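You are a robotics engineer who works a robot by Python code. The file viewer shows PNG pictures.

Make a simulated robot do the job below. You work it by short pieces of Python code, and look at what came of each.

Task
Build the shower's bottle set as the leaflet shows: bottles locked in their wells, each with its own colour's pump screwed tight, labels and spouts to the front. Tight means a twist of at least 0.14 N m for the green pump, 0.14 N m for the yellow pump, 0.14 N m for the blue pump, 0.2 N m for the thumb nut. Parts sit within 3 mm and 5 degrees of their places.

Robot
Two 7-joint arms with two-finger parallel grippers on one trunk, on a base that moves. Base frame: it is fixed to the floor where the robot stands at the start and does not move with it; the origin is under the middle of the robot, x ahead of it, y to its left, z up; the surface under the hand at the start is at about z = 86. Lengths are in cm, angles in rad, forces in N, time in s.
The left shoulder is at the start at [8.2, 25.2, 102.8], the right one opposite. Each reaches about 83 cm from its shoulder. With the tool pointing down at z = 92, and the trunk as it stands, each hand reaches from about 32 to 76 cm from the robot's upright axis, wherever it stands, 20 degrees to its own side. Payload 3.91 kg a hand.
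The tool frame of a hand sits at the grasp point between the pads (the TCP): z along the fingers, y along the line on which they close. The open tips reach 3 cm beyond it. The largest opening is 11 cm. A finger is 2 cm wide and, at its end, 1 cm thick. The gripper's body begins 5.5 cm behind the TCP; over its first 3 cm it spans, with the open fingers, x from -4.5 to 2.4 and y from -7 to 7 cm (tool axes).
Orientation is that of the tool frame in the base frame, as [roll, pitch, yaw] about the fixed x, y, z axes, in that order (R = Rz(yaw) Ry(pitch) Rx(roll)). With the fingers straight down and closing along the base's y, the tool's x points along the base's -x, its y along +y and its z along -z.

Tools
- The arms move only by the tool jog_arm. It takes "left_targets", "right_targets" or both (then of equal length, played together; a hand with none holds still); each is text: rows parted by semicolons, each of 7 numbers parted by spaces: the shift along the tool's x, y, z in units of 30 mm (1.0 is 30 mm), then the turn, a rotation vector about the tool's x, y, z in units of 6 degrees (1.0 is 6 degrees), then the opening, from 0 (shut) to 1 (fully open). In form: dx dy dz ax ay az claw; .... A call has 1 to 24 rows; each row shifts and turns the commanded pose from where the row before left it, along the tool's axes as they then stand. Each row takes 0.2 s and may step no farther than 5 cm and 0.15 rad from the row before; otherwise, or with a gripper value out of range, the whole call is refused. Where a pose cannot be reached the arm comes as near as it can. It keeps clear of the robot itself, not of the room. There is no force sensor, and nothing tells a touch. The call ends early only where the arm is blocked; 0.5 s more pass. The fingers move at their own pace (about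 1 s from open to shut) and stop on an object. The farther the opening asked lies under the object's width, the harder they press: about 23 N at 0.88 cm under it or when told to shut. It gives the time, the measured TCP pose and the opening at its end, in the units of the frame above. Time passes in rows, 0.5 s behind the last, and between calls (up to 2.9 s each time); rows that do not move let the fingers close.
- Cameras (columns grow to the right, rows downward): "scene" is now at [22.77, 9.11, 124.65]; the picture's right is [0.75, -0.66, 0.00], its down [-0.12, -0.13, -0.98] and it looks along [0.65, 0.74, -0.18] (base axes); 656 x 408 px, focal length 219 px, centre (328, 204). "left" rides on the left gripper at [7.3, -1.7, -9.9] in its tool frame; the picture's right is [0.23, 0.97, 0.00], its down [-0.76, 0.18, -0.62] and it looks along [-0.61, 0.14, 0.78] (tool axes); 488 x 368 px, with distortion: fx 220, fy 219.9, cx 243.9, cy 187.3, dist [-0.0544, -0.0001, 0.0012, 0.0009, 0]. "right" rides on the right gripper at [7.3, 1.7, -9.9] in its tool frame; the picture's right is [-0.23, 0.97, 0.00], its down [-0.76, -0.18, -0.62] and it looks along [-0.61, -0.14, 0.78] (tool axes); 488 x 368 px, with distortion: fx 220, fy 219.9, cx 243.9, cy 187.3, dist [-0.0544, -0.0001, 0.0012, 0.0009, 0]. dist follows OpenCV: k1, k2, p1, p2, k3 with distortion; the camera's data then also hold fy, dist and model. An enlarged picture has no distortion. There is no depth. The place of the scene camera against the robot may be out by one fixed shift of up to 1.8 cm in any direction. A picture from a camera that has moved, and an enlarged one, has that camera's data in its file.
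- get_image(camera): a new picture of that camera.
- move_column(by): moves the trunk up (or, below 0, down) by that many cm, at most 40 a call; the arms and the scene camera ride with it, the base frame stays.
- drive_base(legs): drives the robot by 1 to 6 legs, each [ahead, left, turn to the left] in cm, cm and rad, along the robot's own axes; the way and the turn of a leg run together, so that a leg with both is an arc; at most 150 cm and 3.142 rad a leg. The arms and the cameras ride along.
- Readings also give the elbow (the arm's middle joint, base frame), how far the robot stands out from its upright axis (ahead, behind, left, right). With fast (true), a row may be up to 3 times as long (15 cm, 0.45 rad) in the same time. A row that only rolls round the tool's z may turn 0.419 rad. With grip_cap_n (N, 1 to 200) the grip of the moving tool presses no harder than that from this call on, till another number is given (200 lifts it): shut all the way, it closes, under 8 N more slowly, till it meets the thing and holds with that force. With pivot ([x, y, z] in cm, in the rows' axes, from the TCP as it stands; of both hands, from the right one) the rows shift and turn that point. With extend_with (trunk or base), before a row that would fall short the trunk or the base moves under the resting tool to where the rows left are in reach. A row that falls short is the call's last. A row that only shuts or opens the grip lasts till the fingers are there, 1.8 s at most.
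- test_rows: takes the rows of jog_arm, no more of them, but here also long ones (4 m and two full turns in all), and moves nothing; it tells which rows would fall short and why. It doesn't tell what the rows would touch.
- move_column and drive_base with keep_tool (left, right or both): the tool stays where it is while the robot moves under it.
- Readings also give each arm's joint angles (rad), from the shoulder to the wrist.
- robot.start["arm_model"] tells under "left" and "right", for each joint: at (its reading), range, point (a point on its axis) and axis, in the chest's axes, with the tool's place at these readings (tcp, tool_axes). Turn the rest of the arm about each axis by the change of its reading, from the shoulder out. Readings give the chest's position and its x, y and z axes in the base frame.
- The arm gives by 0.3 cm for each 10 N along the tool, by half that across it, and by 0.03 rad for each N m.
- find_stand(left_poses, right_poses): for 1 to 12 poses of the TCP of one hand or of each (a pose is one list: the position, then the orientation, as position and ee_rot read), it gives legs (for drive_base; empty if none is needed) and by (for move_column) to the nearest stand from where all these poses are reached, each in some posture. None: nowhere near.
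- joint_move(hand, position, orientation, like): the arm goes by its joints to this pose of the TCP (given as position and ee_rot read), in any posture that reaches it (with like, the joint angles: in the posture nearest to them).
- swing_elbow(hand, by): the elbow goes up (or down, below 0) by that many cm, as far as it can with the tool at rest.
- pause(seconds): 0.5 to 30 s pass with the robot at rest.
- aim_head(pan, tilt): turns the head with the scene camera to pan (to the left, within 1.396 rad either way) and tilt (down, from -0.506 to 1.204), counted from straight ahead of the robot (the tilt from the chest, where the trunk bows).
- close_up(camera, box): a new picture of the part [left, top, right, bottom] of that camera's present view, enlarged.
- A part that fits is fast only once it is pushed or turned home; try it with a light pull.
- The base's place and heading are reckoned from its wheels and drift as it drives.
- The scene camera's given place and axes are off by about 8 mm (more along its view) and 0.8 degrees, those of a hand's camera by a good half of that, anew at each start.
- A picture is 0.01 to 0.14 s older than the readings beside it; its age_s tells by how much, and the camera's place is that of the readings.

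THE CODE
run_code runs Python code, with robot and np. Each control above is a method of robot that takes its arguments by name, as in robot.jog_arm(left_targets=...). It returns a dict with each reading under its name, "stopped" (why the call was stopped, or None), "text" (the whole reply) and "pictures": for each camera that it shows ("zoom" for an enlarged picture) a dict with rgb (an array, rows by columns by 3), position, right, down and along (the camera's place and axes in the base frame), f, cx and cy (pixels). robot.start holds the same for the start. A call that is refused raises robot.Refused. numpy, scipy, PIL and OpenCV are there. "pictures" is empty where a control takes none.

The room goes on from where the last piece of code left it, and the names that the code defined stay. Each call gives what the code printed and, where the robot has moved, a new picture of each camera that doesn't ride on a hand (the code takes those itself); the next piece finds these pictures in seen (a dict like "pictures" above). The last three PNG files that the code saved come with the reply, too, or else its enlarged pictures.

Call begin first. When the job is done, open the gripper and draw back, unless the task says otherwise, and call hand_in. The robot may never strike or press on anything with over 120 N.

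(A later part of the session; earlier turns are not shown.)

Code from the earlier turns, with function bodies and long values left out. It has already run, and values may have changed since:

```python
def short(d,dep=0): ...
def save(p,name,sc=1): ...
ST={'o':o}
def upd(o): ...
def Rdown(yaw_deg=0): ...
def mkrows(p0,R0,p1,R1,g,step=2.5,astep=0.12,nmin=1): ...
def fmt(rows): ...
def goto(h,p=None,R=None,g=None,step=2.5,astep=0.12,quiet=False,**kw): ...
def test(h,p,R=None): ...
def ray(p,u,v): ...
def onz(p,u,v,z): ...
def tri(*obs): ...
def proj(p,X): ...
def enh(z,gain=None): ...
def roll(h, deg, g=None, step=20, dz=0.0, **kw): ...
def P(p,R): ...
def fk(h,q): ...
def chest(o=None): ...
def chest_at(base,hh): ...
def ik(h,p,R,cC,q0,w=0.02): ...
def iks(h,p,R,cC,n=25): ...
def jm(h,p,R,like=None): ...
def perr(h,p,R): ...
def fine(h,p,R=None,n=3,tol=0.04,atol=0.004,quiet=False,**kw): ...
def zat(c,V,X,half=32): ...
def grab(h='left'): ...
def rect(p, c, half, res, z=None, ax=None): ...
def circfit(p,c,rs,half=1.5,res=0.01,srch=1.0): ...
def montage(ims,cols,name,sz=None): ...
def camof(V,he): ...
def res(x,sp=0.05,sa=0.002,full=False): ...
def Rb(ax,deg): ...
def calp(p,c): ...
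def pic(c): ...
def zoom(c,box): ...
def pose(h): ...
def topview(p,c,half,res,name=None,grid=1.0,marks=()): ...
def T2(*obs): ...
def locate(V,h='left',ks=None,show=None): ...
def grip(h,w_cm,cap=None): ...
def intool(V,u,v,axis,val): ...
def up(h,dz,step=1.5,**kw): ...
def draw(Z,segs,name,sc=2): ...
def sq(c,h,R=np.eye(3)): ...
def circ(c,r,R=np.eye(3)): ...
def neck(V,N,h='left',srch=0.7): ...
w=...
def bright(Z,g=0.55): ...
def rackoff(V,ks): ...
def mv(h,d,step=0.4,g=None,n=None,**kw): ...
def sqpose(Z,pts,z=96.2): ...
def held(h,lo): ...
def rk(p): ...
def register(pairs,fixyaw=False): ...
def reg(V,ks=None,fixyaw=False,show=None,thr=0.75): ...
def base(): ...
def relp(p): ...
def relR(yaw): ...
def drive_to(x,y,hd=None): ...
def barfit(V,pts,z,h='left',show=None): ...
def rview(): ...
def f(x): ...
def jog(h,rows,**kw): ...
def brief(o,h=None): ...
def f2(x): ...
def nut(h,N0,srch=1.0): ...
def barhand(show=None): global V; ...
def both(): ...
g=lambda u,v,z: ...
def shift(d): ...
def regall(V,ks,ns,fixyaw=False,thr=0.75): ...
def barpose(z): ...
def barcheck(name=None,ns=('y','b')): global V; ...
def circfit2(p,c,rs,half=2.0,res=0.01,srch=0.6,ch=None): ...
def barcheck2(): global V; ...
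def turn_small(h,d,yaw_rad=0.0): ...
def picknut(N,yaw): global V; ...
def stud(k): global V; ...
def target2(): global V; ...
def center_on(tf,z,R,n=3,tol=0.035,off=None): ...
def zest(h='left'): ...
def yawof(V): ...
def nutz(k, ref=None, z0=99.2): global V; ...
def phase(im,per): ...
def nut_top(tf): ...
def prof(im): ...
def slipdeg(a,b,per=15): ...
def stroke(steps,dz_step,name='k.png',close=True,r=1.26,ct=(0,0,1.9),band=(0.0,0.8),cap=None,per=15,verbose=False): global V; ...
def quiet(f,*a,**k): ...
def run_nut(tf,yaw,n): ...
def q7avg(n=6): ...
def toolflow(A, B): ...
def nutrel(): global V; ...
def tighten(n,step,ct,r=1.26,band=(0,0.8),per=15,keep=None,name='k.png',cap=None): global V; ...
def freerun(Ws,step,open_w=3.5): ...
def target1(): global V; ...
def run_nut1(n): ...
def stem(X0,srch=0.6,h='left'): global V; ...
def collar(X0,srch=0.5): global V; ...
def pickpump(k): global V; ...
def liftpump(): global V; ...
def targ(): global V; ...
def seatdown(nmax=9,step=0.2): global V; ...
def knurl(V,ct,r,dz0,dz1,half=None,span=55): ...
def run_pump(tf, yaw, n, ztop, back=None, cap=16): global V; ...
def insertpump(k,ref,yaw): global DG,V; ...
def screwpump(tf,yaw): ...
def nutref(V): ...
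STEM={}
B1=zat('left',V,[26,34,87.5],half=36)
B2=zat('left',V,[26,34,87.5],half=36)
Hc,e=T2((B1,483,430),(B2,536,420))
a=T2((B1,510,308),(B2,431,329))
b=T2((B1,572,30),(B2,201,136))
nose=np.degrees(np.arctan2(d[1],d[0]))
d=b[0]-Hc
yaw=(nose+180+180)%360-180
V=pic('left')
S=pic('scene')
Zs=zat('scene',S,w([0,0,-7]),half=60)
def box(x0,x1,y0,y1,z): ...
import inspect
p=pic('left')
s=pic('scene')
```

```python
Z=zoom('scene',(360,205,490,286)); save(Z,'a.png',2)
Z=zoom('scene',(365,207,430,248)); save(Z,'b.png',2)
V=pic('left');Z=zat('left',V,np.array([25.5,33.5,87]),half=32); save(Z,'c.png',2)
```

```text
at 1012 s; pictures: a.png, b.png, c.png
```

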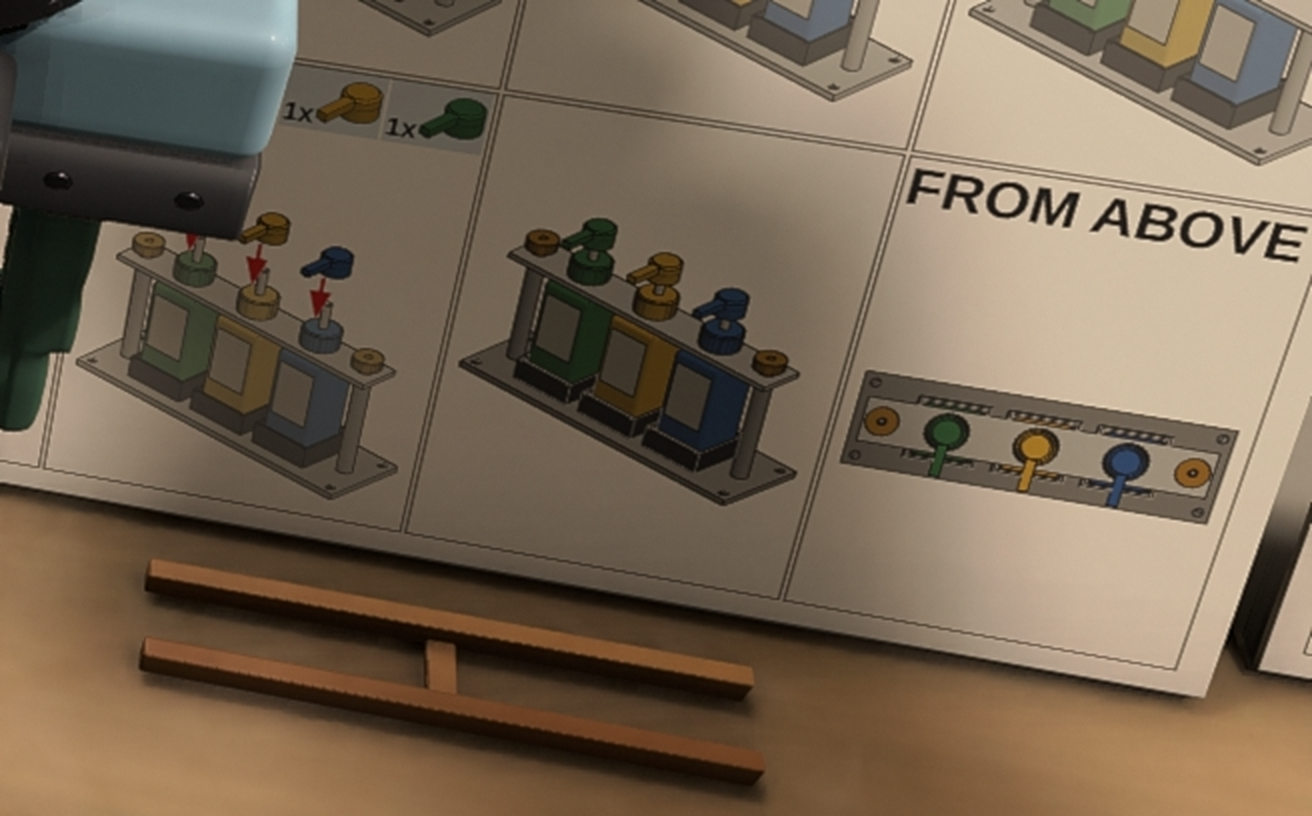

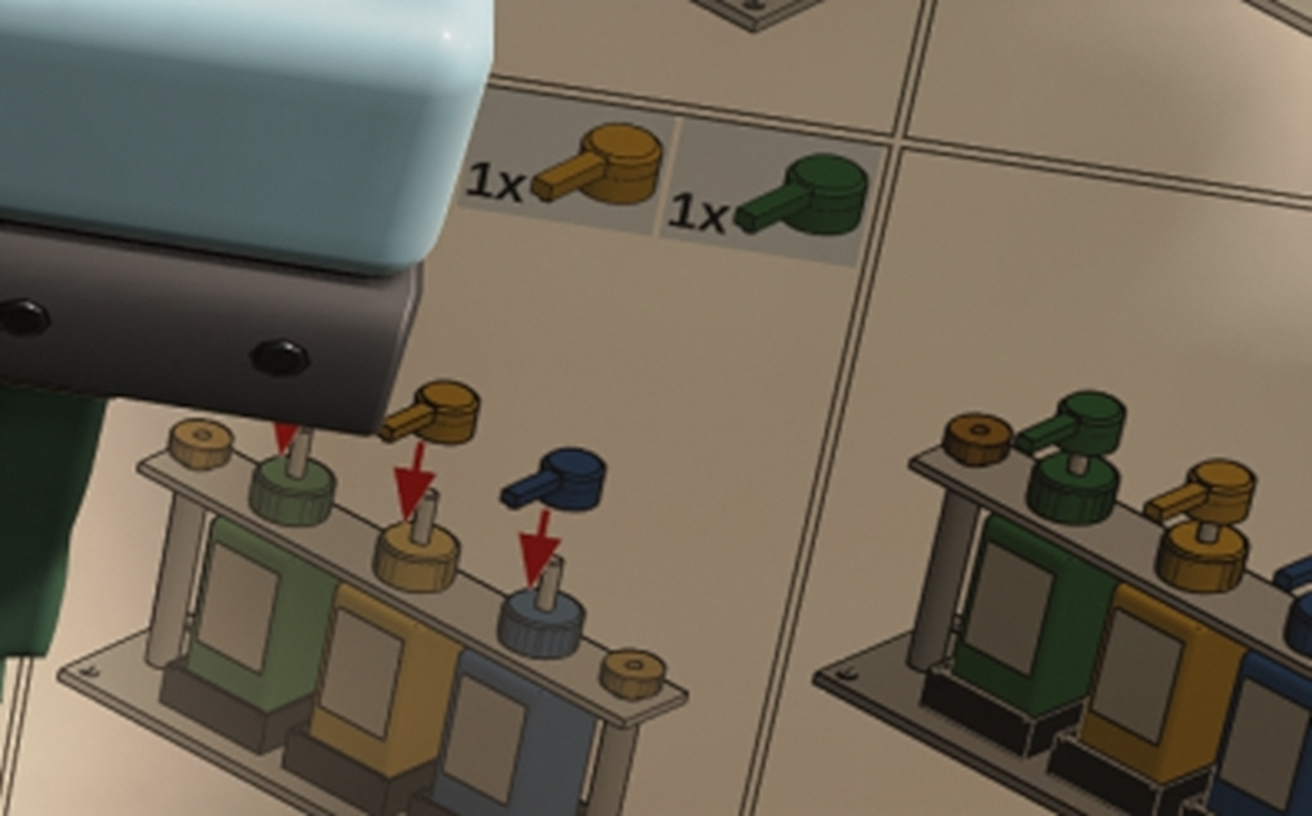

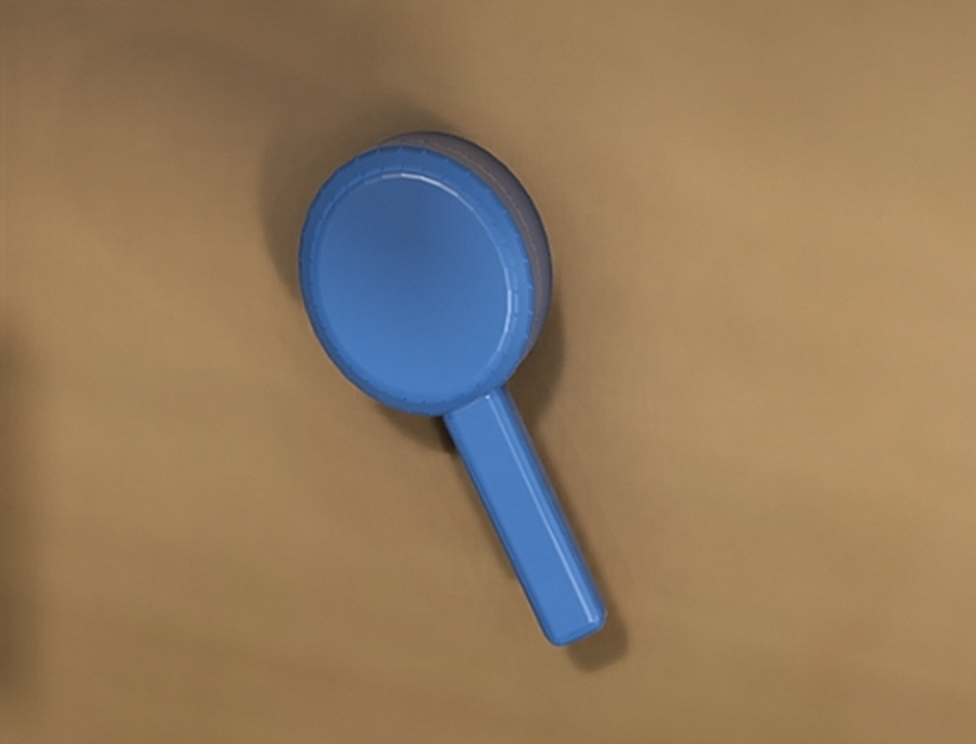

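```python
o=roll('left',-237,grip_cap_n=200); brief(o,'left')
print(ST['o']['left_joint angles'])
YG=57.0
goto('left',[Hc[0],Hc[1],102],Rdown(YG),g=4.4/11,step=1.5)
print(ST['o']['left_joint angles'])
def head(X0,srch=0.6,h='left',ch=None):
    global V
    V=pic(h);Z=zat(h,V,X0,half=32);X,r,sc,im=circfit2(Z,X0,np.arange(0.98,1.11,0.01),half=2.0,srch=srch,ch=ch)
    print('head',X.round(2),round(r,2),round(sc,2),'in tool',(V['R'].T@(X-V['tcp'])).round(2),'tcp',V['tcp'].round(2));return X,Z,im
X,Z,im=head(np.array([Hc[0],Hc[1],87.6]))
save(V,'l.png',2); save(Z,'z.png',2)
```

```text
left [24.36, 28.11, 108.05] [3.135, -0.002, -2.134] w 4.01 q [2.103, 0.307, -1.967, 1.929, 1.861, -1.203, 2.499]
[2.103, 0.307, -1.967, 1.929, 1.861, -1.203, 2.499]
left [26.47, 34.36, 101.98] [-3.138, 0.002, -2.151] w 4.4 q [2.007, 0.452, -2.082, 1.958, 1.696, -1.127, 2.4]
[2.007, 0.452, -2.082, 1.958, 1.696, -1.127, 2.4]
head [26.47 34.44 87.6 ] 1.04 0.79 in tool [-0.03  0.04 14.25] tcp [ 26.44  34.4  101.85]
at 1017 s; pictures: scene, l.png, z.png
```

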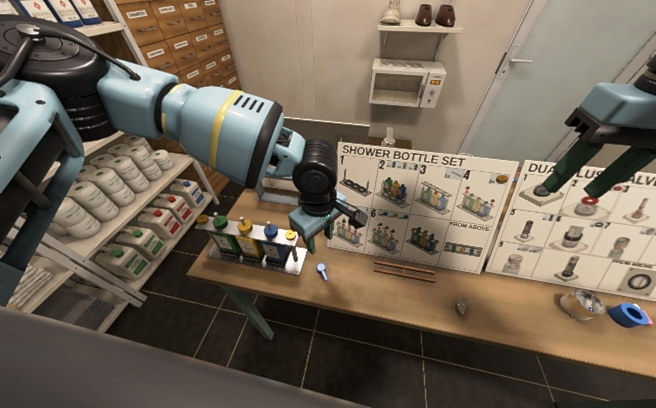

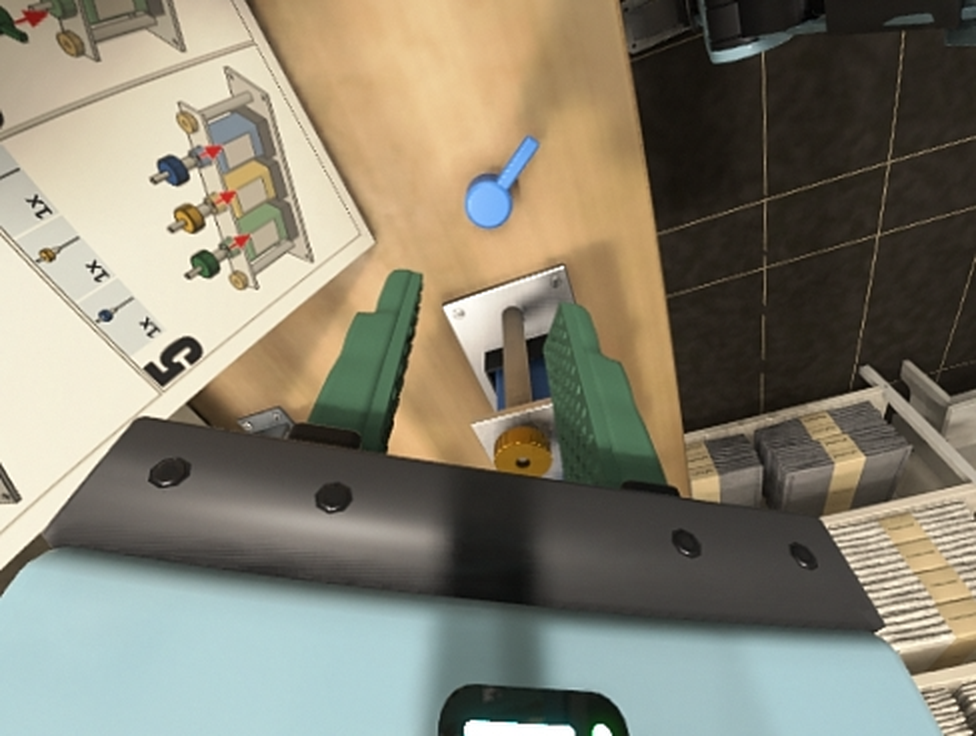

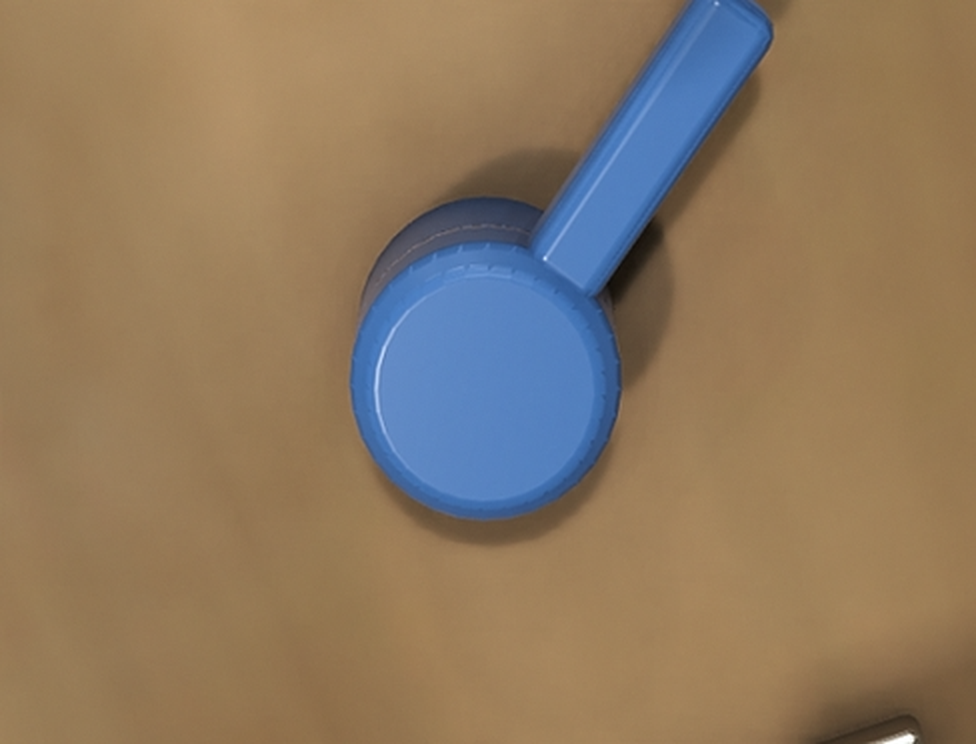

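```python
HB=X.copy()
def tfh():
    global HB
    X,Z,im=head(HB,srch=0.5);HB=X;return X
goto('left',[HB[0],HB[1],95],Rdown(YG),step=1.2)
center_on(tfh,95,Rdown(YG),n=1,off=[0,0,3])
save(V,'l1.png',2)
goto('left',[HB[0],HB[1],91.5],Rdown(YG),step=0.8)
center_on(tfh,91.5,Rdown(YG),n=2,off=[0,0,3])
save(V,'l2.png',2); print(zest())
S=pic('scene');Z=zat('scene',S,np.array([26.5,37,93]),half=45);save(Z,'s.png',2)
```

```text
left [26.49, 34.12, 95.24] [3.138, -0.002, -2.148] w 4.4 q [1.883, 0.407, -2.152, 1.894, 1.58, -1.037, 2.428]
head [26.4  34.44 87.6 ] 1.04 0.76 in tool [-0.16  0.11  7.51] tcp [26.44 34.25 95.11]
  err [-0.023  0.19 ] tcp z 95.11 tilt [-0.0013  0.0054 -0.0047]
head [26.58 34.46 87.6 ] 1.05 0.77 in tool [-0.06 -0.01  7.59] tcp [26.51 34.4  95.19]
  err [0.053 0.053] tcp z 95.19
left [26.42, 34.57, 91.45] [-3.141, 0.002, -2.15] w 4.4 q [1.822, 0.386, -2.199, 1.862, 1.501, -0.981, 2.457]
head [26.39 34.3  87.6 ] 1.06 0.84 in tool [ 0.14 -0.18  3.69] tcp [26.31 34.5  91.29]
  err [ 0.073 -0.212] tcp z 91.29 tilt [ 0.0024 -0.0021 -0.0029]
head [26.48 34.61 87.6 ] 1.06 0.85 in tool [-0.19  0.05  4.15] tcp [26.42 34.43 91.75]
  err [0.059 0.187] tcp z 91.75 tilt [0.0003 0.0015 0.0021]
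head [26.36 34.56 87.6 ] 1.08 0.86 in tool [0.1  0.04 3.78] tcp [26.45 34.62 91.38]
  err [-0.085 -0.06 ] tcp z 91.38
[91.35 91.38 91.4 ]
at 1022 s; pictures: scene, l1.png, l2.png, s.png
```

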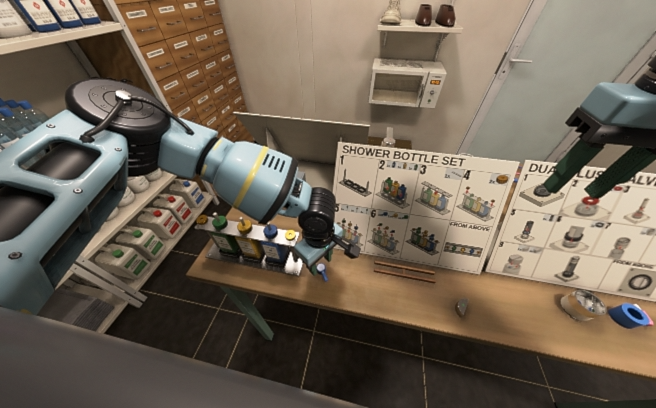

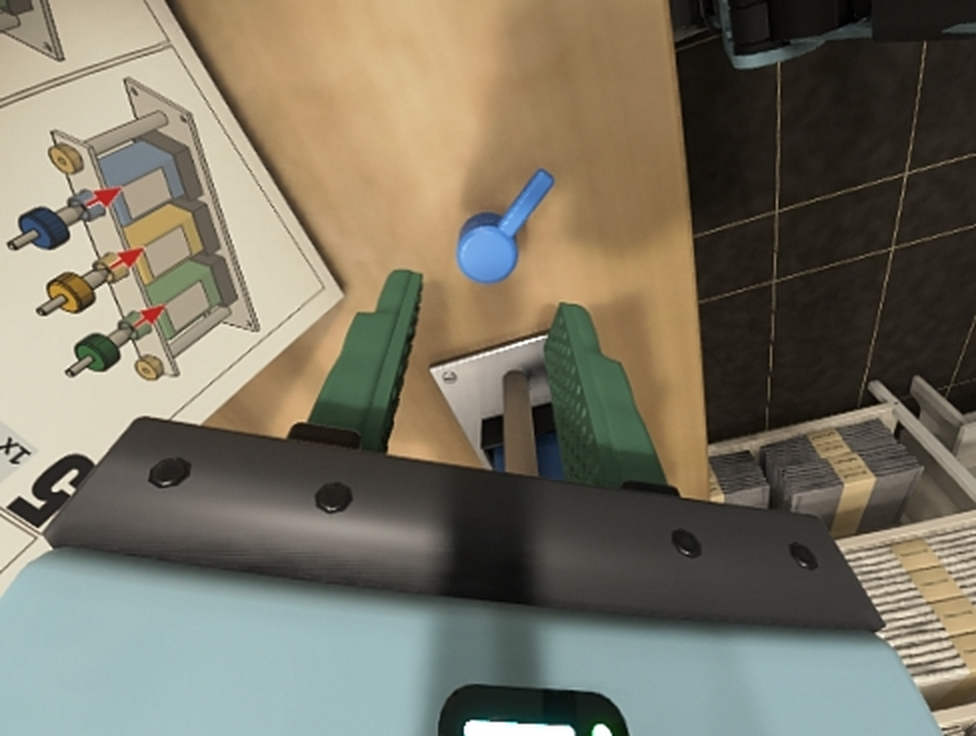

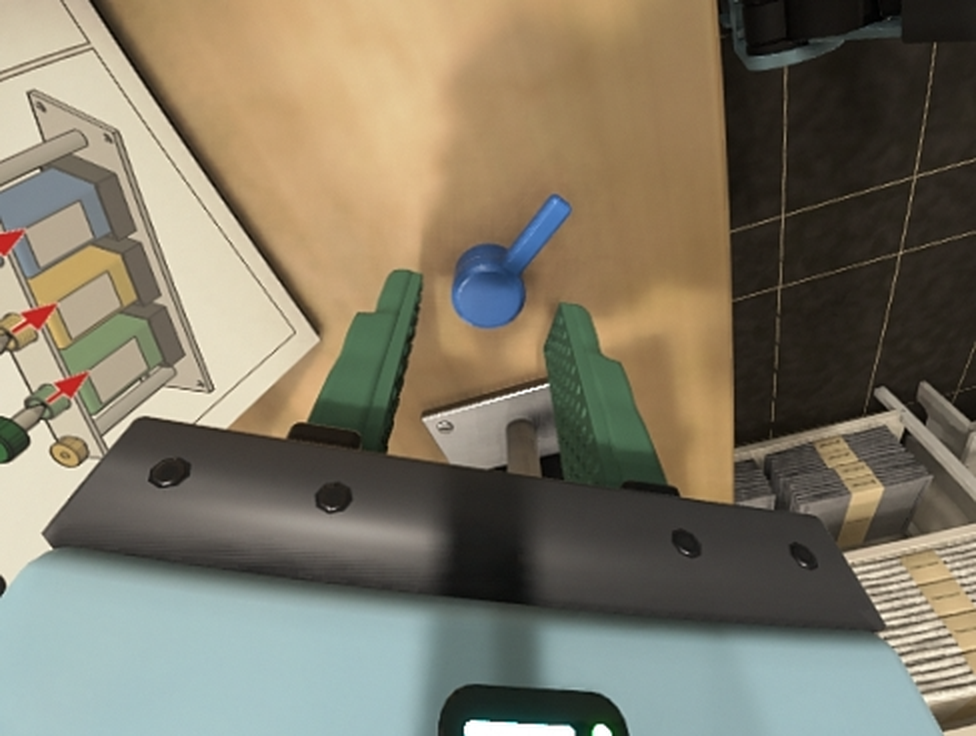

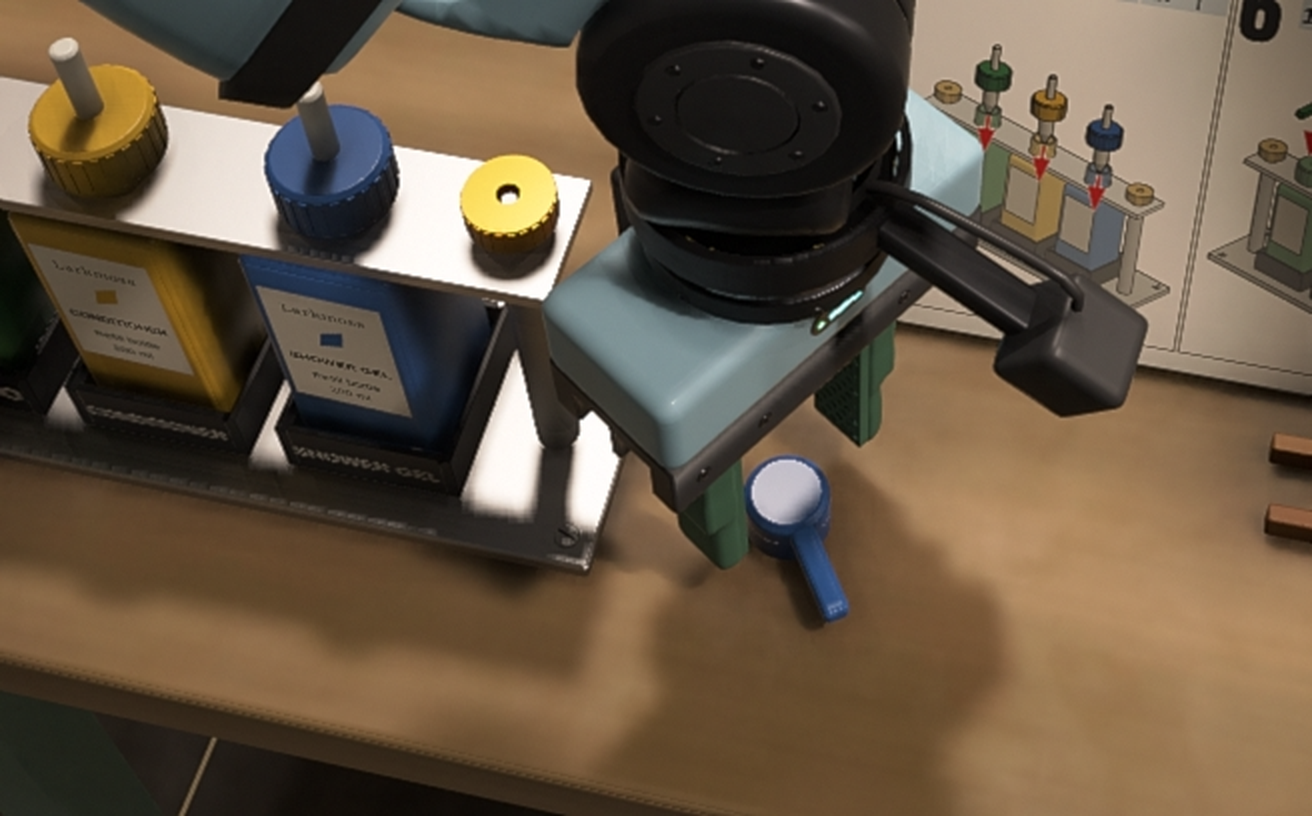

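```python
o=ST['o'];c,C=chest();pp,RR,pts=fk('left',o['left_joint angles'])
print([ (c+C@np.array(q)).round(1) for q in pts] if not isinstance(pts[0],tuple) else pts)
print({k:v for k,v in o.items() if 'elbow' in k})
r=pic('right');save(r,'r.png',2)
```

```text
[array([-11.1,  42.3, 125.8]), array([-11.1,  49.3, 125.8]), array([ -1.9,  53. , 126.8]), array([ 20.7,  59.4, 127.6]), array([ 24.6,  51.8, 122. ]), array([ 26.7,  34.5, 110.4]), array([ 26.7,  34.5, 104.9])]
{'left_elbow': [20.87, 59.53, 127.63], 'right_elbow': [7.69, -25.18, 140.45]}
at 1022 s; pictures: r.png
```

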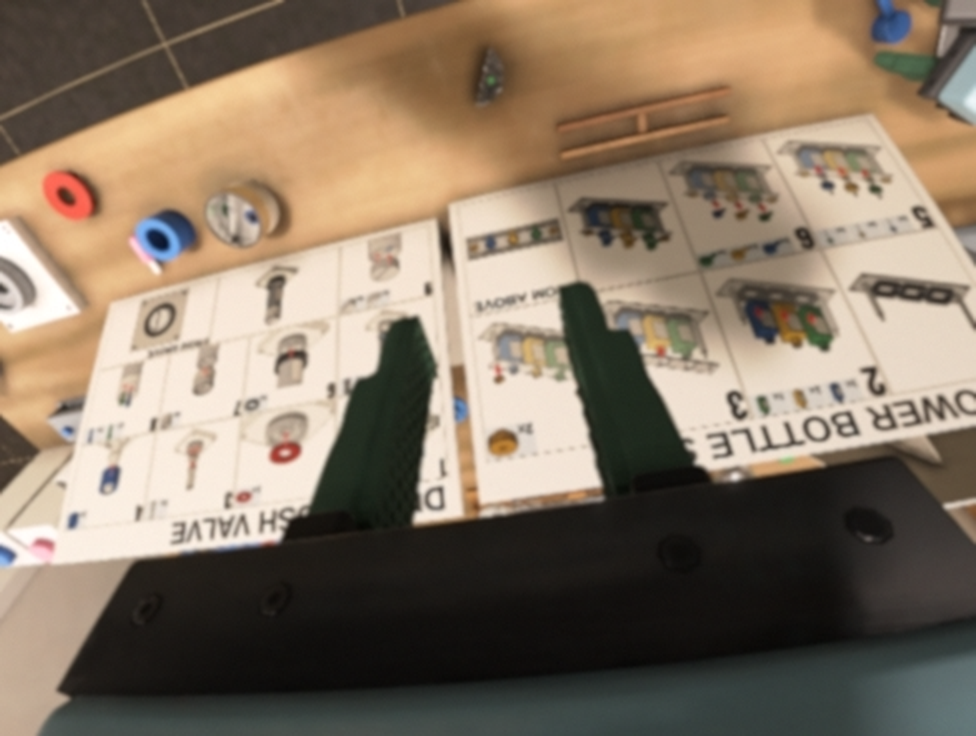

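```python
mv('left',[-0.03,-0.03,-2.2],step=0.5);print(zest())
X=tfh();save(V,'l1.png',2)
grip('left',3.3)
grip('left',0,cap=8)
grip('left',0,cap=200)
X=tfh();save(V,'l2.png',2)
Z=zat('left',V,X,half=45);save(Z,'z.png',2)
```

```text
[89.27 89.16 89.17]
head [26.46 34.42 87.6 ] 1.1 0.67 in tool [0.07 0.   1.56] tcp [26.5  34.48 89.16]
width 3.32 None
width 2.58 None
width 2.53 None
head [26.44 34.44 87.6 ] 1.1 0.75 in tool [0.08 0.01 1.57] tcp [26.49 34.5  89.17]
at 1025 s; pictures: scene, l1.png, l2.png, z.png
```

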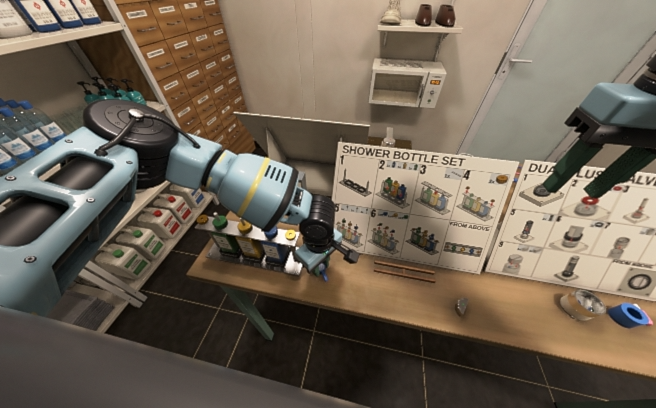

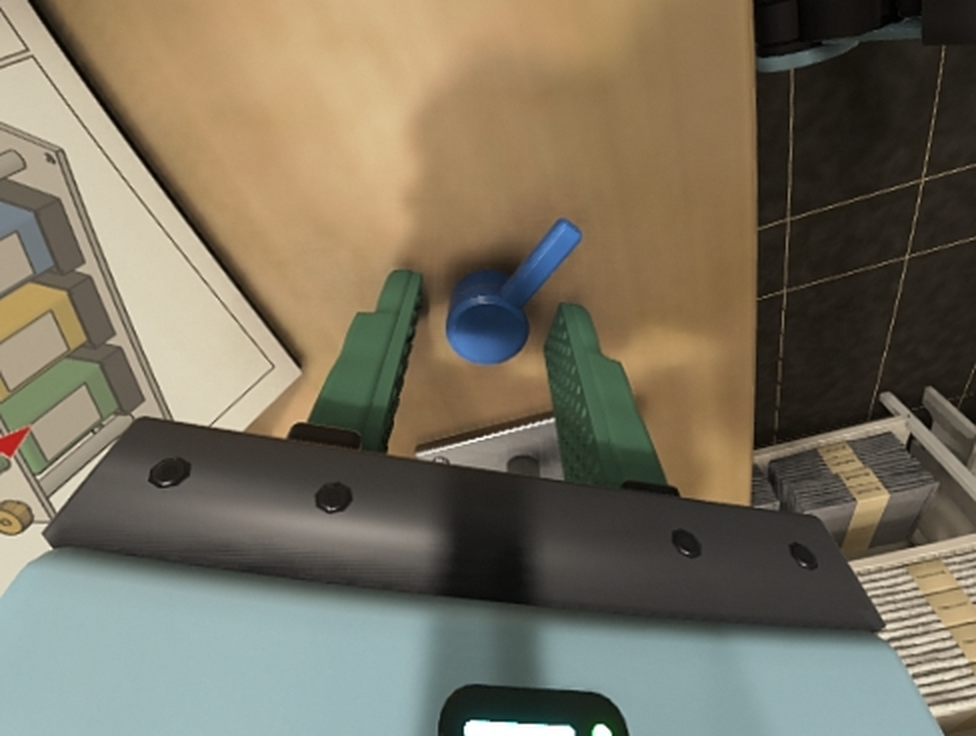

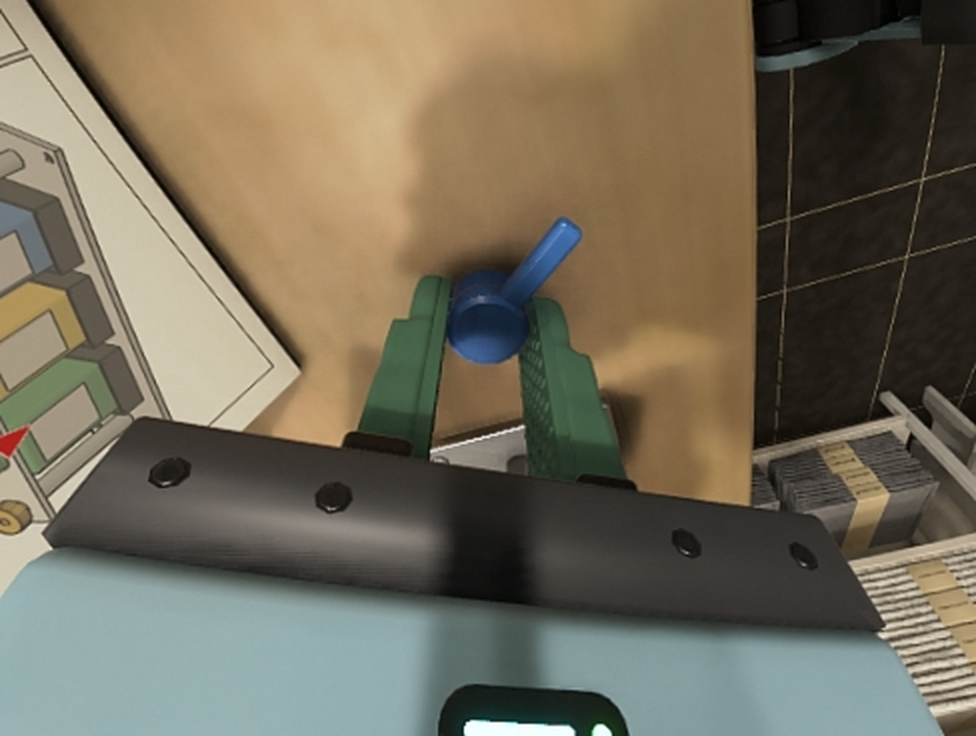

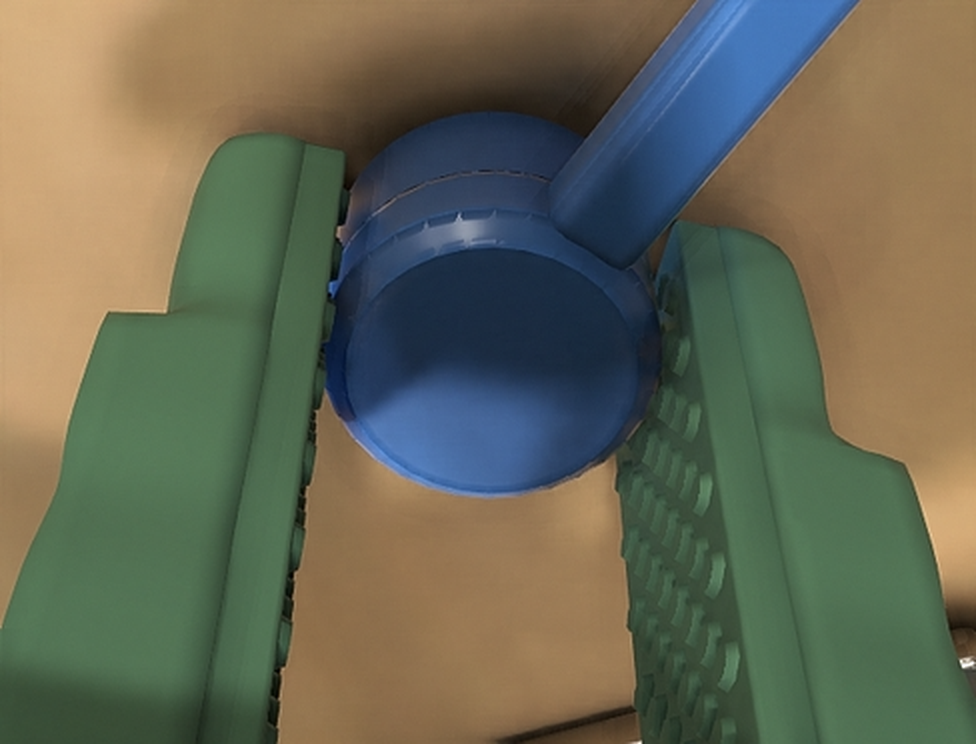

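```python
BOXH=(180,95,310,193)
Z0=zoom('left',BOXH);V0=V
Xb,rb,scb,imb=circfit2(Z0,np.array([X[0],X[1],86.0]),np.arange(1.25,1.36,0.01),half=2.0,srch=0.25)
print('bottom',Xb,rb,scb,V['R'].T@(Xb-V['tcp']))
draw(Z0,[(circ([X[0],X[1],86.0],1.3),(255,255,0)),(circ([X[0],X[1],87.6],1.04),(255,0,0)),(circ([X[0],X[1],87.35],1.3),(0,255,0))],'a.png')
up('left',3,step=0.5);held('left',2.2)
Z1=zoom('left',BOXH);save(Z1,'b.png',2)
print(ST['o']['left_grip_width'])
```

```text
bottom [26.405 34.395 86.   ] 1.35 0.3804667574795101 [0.13543522 0.01213663 3.17429951]
2.53
at 1027 s; pictures: scene, a.png, b.png
```

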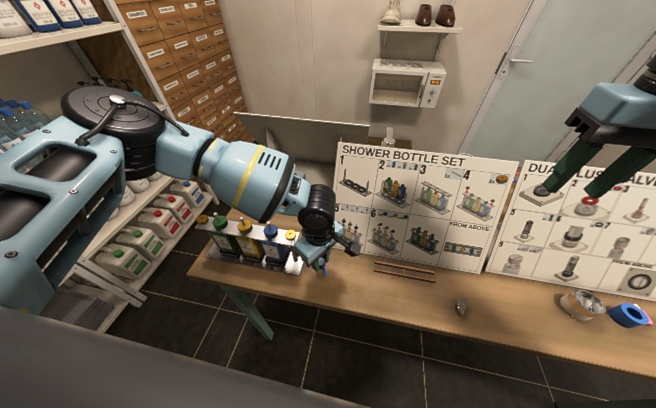

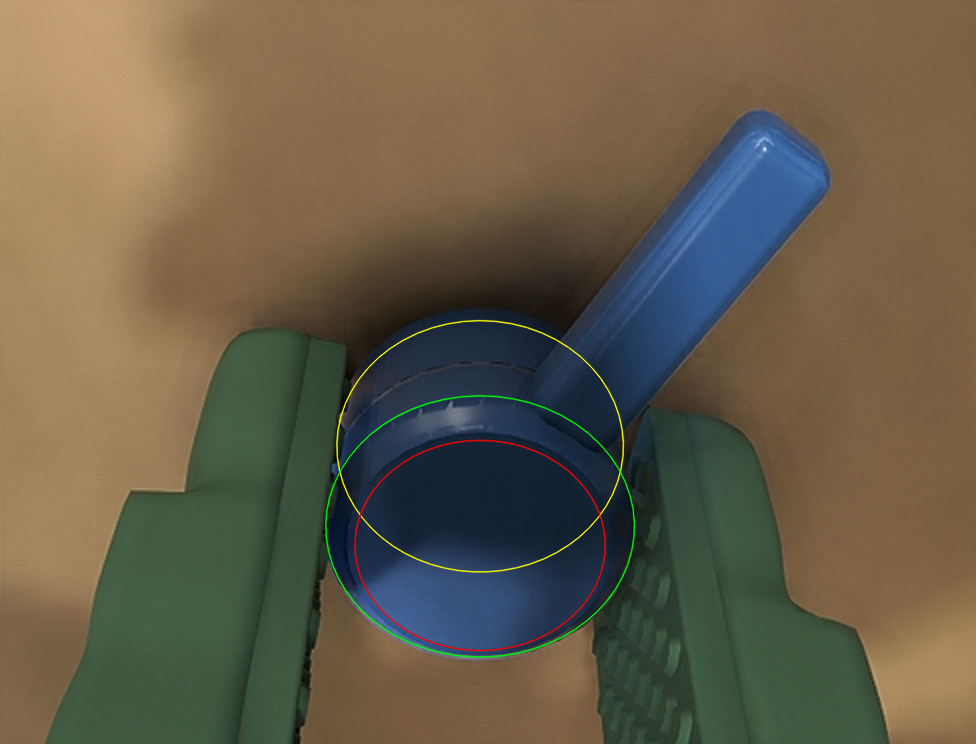

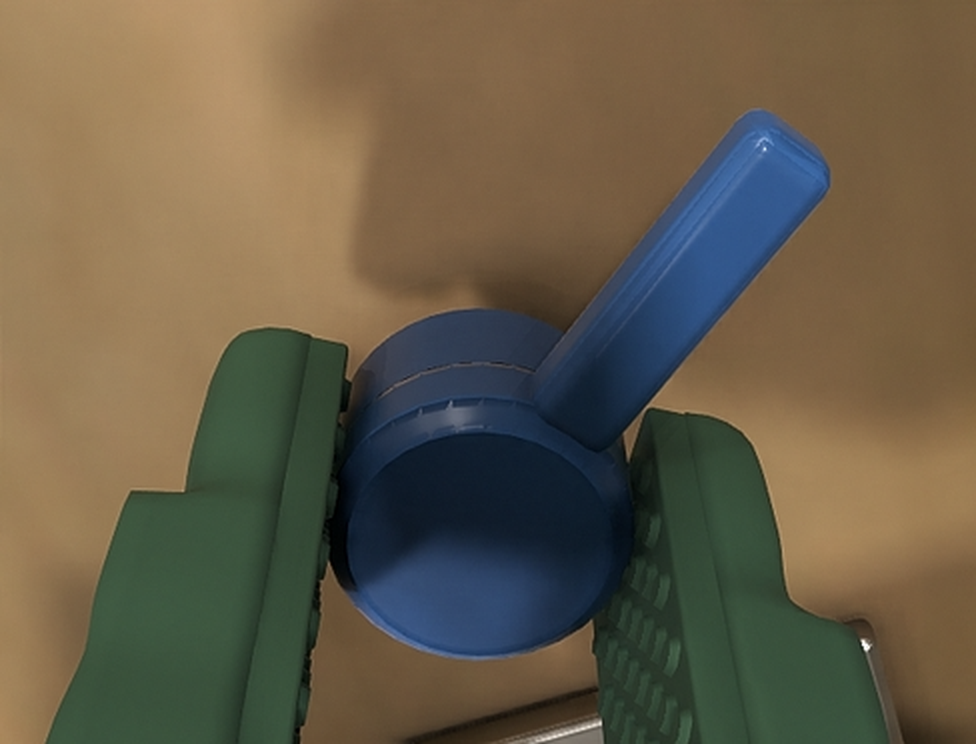

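```python
def toolview(Z,V):
    # same picture with camera pose expressed in tool frame flipped so z is up (x along tool x, y = -tool y)
    F=np.diag([1.,-1,-1]);q=dict(Z);M=F@V['R'].T
    q['position']=M@(np.array(Z['position'])-V['tcp'])
    for k in ('right','down','along'): q[k]=M@np.array(Z[k])
    return q
V=pic('left');Z1=zoom('left',BOXH);T=toolview(Z1,V)
for zt in (1.57,1.47,1.37,1.27):
    Xt,r,sc,im=circfit2(T,np.array([0.15,0,-zt]),np.arange(1.0,1.14,0.01),half=2.0,srch=0.4);print(zt,Xt.round(3),round(r,3),round(sc,2))
def spoutmodel(cx,cy,zb,ang,H=1.8):
    c=np.array([cx,cy,0.]);d=np.array([np.cos(np.radians(ang)),np.sin(np.radians(ang)),0]);n=np.array([-d[1],d[0],0]);z=np.array([0,0,1.])
    L=[(circ(c+z*zb,1.3),(255,255,0)),(circ(c+z*(zb+H),1.07),(255,0,0)),(circ(c+z*(zb+H-0.25),1.3),(0,255,0)),(circ(c+z*(zb+0.9),1.3)[[*range(50,60),*range(0,10)]],(255,0,255))]
    for zz in (zb+H-0.2,):
        L.append((np.array([c+d*1.2+n*0.42,c+d*3.9+n*0.42,c+d*3.9-n*0.42,c+d*1.2-n*0.42])+z*zz,(255,128,0)))
    return L
draw(T,spoutmodel(0.19,0.02,-3.17,-21.6),'a.png')
up('left',18,step=1.5);held('left',2.2)
goto('left',[STEM['blue'][0] if 'blue' in STEM else 27.57,46.9,110.5],Rdown(21.5),step=1.5);held('left',2.2)
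V=pic('left');save(V,'l.png',2);print(STEM)
```

```text
1.57 [ 0.085 -0.005 -1.57 ] 1.1 0.77
1.47 [ 0.155  0.005 -1.47 ] 1.09 0.77
1.37 [ 0.215  0.025 -1.37 ] 1.08 0.76
1.27 [ 0.285  0.035 -1.27 ] 1.07 0.76
left [27.64, 47.0, 110.64] [-3.139, -0.001, -2.764] w 2.53 q [2.101, 0.862, -1.95, 2.021, 1.778, -1.4, 1.471]
{'g': array([ 27.55347759,  60.46895825, 102.1       ]), 'y': array([ 27.55222526,  53.68905085, 102.1       ]), 'b': array([ 27.54078959,  46.90886062, 102.1       ])}
at 1032 s; pictures: scene, a.png, l.png
```

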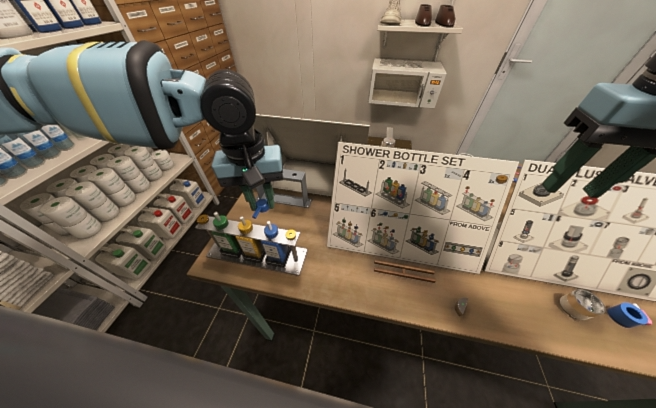

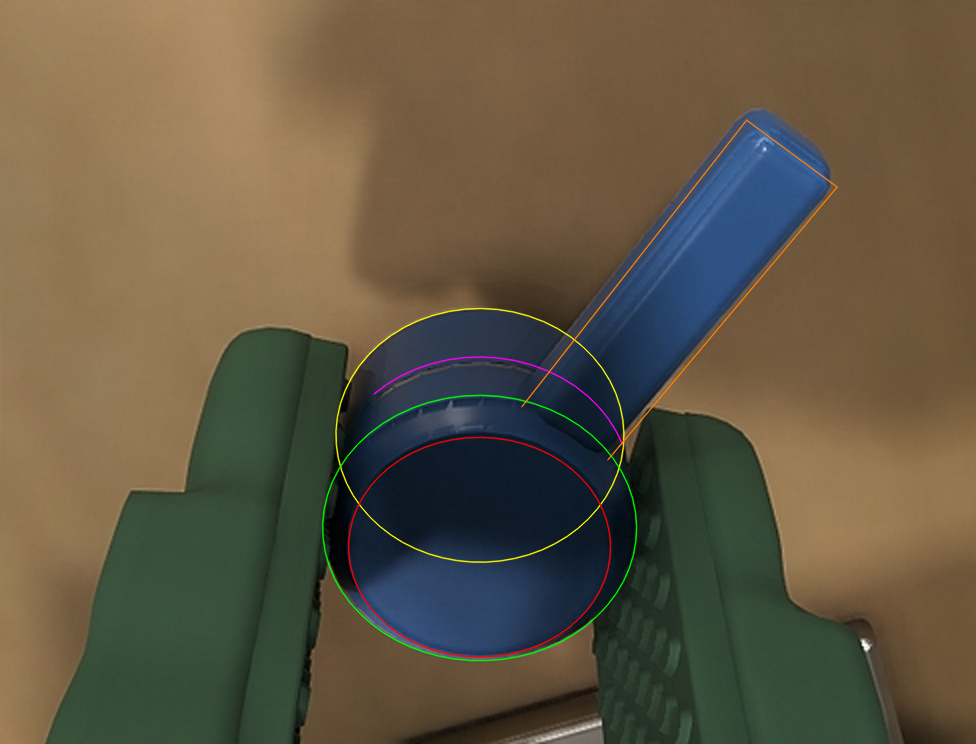

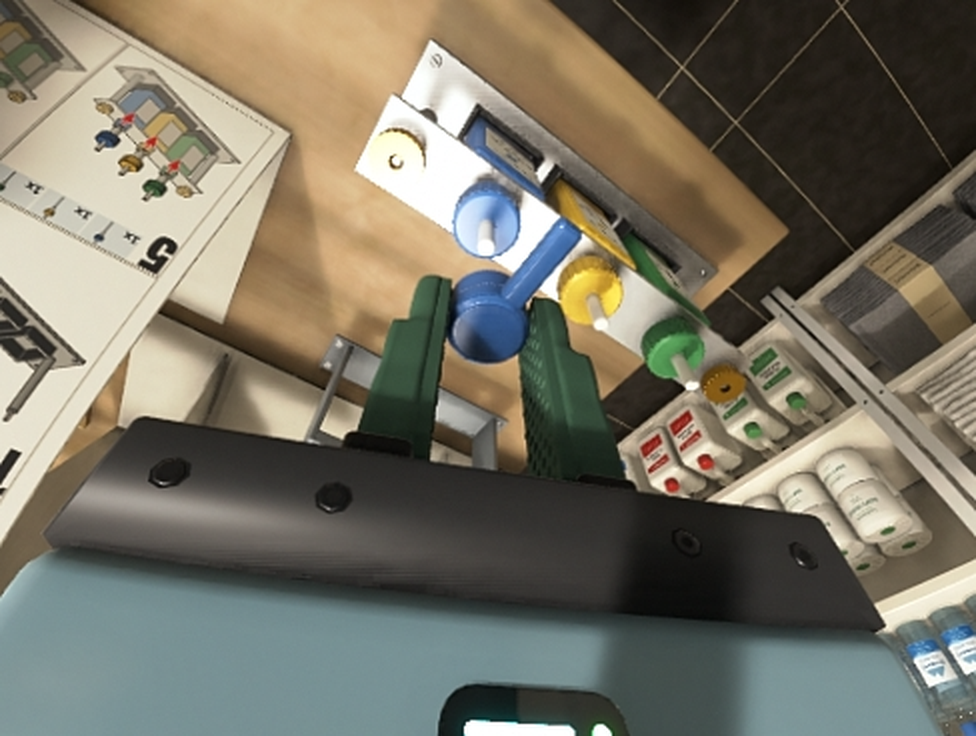

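```python
OFF=[0.19,-0.02,3.17]
SB=STEM['b'].copy()
def tfs():
    global SB
    SB=stem(SB,srch=0.5);return SB
YP=21.5
center_on(tfs,109.0,Rdown(YP),n=3,off=OFF)
Z=zat('left',V,SB,half=32);draw(Z,[(circ(SB,0.38),(255,0,0)),(circ([SB[0],SB[1],99.6],1.7),(0,255,0)),(circ([SB[0],SB[1],99.6],0.38),(0,255,0))],'a.png')
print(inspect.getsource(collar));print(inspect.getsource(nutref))
```

```text
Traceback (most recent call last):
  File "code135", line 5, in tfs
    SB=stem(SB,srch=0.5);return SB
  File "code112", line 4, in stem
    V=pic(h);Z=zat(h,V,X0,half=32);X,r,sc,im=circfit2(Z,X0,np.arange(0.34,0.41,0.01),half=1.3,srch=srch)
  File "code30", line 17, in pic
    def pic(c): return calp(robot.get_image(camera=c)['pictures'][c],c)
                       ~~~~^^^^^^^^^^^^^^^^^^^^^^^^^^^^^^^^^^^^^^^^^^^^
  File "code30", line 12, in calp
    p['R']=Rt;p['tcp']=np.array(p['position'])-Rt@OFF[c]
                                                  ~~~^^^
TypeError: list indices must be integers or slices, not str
at 1032 s; pictures: none, as the robot has not moved
```

```python
OFF={'left':np.array([7.3,-1.7,-9.87]),'right':np.array([7.3,1.7,-9.87])}
SOFF=[0.19,-0.02,3.17]
center_on(tfs,109.3,Rdown(YP),n=3,off=SOFF)
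Z=zat('left',V,SB,half=32);draw(Z,[(circ(SB,0.38),(255,0,0)),(circ([SB[0],SB[1],99.6],1.7),(0,255,0)),(circ([SB[0],SB[1],99.6],0.38),(0,255,0))],'a.png')
```

```text
stem [ 27.62  46.93 102.1 ] 0.37 0.86 in tool [ 0.   -0.06  8.51] tcp [ 27.59  47.01 110.61]
  err [0.195 0.019] tcp z 110.61 tilt [-0.0023 -0.0009  0.0026]
stem [ 27.63  46.91 102.1 ] 0.37 0.83 in tool [ 0.17 -0.07  7.06] tcp [ 27.77  47.05 109.16]
  err [ 0.032 -0.05 ] tcp z 109.16 tilt [-0.0023  0.0017 -0.005 ]
stem [ 27.63  46.77 102.1 ] 0.37 0.82 in tool [ 0.16 -0.03  7.3 ] tcp [ 27.73  46.84 109.4 ]
  err [0.051 0.016] tcp z 109.4 tilt [ 0.0032 -0.0038  0.0011]
stem [ 27.57  46.96 102.1 ] 0.37 0.82 in tool [0.29 0.   7.12] tcp [ 27.82  47.04 109.22]
  err [-0.09  -0.001] tcp z 109.22
at 1034 s; pictures: scene, a.png
```

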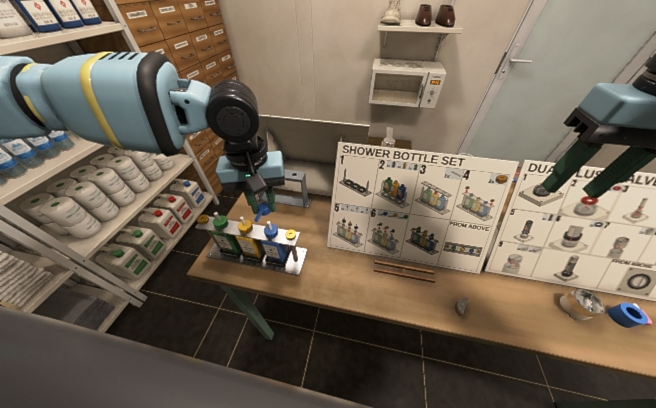

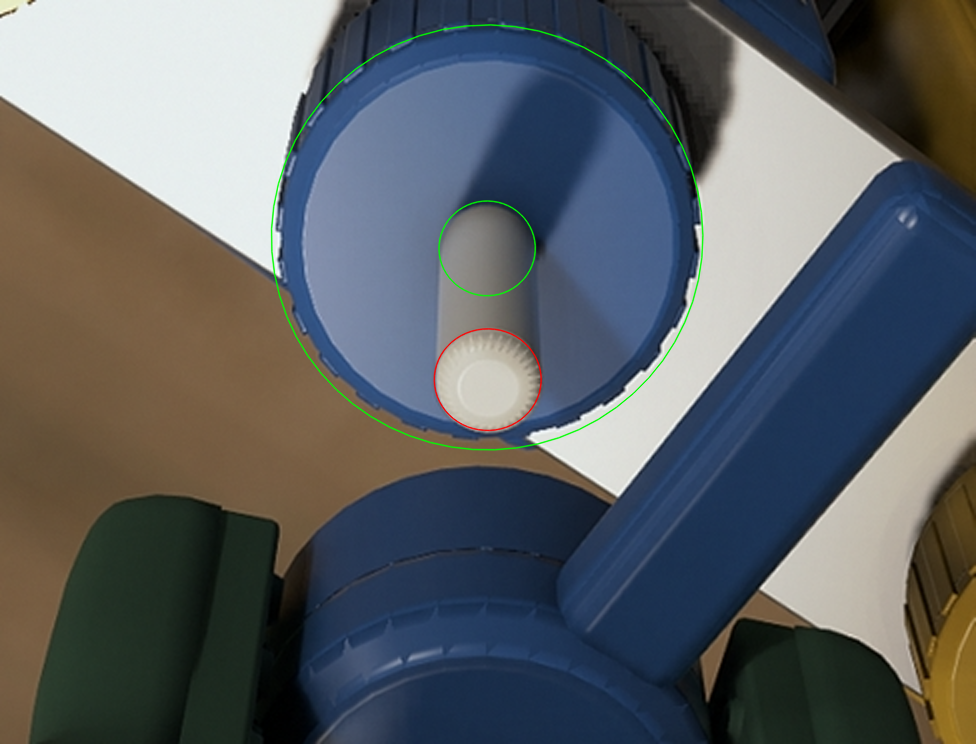

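```python
CB=collar(np.array([SB[0],SB[1],99.6]),srch=0.3);NB=nutref(V)
print('collar-stem',CB-SB,'nut-stem',NB-SB);dCS=SB-CB;dNS=SB-NB
mv('left',[-0.04,0,-3.2],step=0.6)
def tfc():
    C_=collar(CB,srch=0.35);N_=nutref(V);a=C_+dCS;b=N_+dNS;print('   by collar',a.round(2),'by nut',b.round(2));return (a+b)/2
center_on(tfc,106.0,Rdown(YP),n=0,off=SOFF)
Z=zat('left',V,SB,half=55);save(Z,'a.png',2)
S_=pic('scene');Z=zat('scene',S_,SB+[1.0,-1,0],half=34);save(Z,'s.png',2)
```

```text
collar [27.58 46.97 99.6 ] 1.46 0.83 in tool [0.29 0.01 9.62]
nut ref [27.59 41.98 99.  ] 0.34 0.97
collar-stem [ 0.005  0.015 -2.5  ] nut-stem [ 0.02083865 -4.97395243 -3.1       ]
collar [27.68 47.05 99.6 ] 1.51 0.44 in tool [0.1  0.05 6.57]
nut ref [27.7  41.98 99.  ] 0.34 0.98
   by collar [ 27.68  47.03 102.1 ] by nut [ 27.68  46.96 102.1 ]
  err [0.066 0.061] tcp z 106.17
at 1035 s; pictures: scene, a.png, s.png
```

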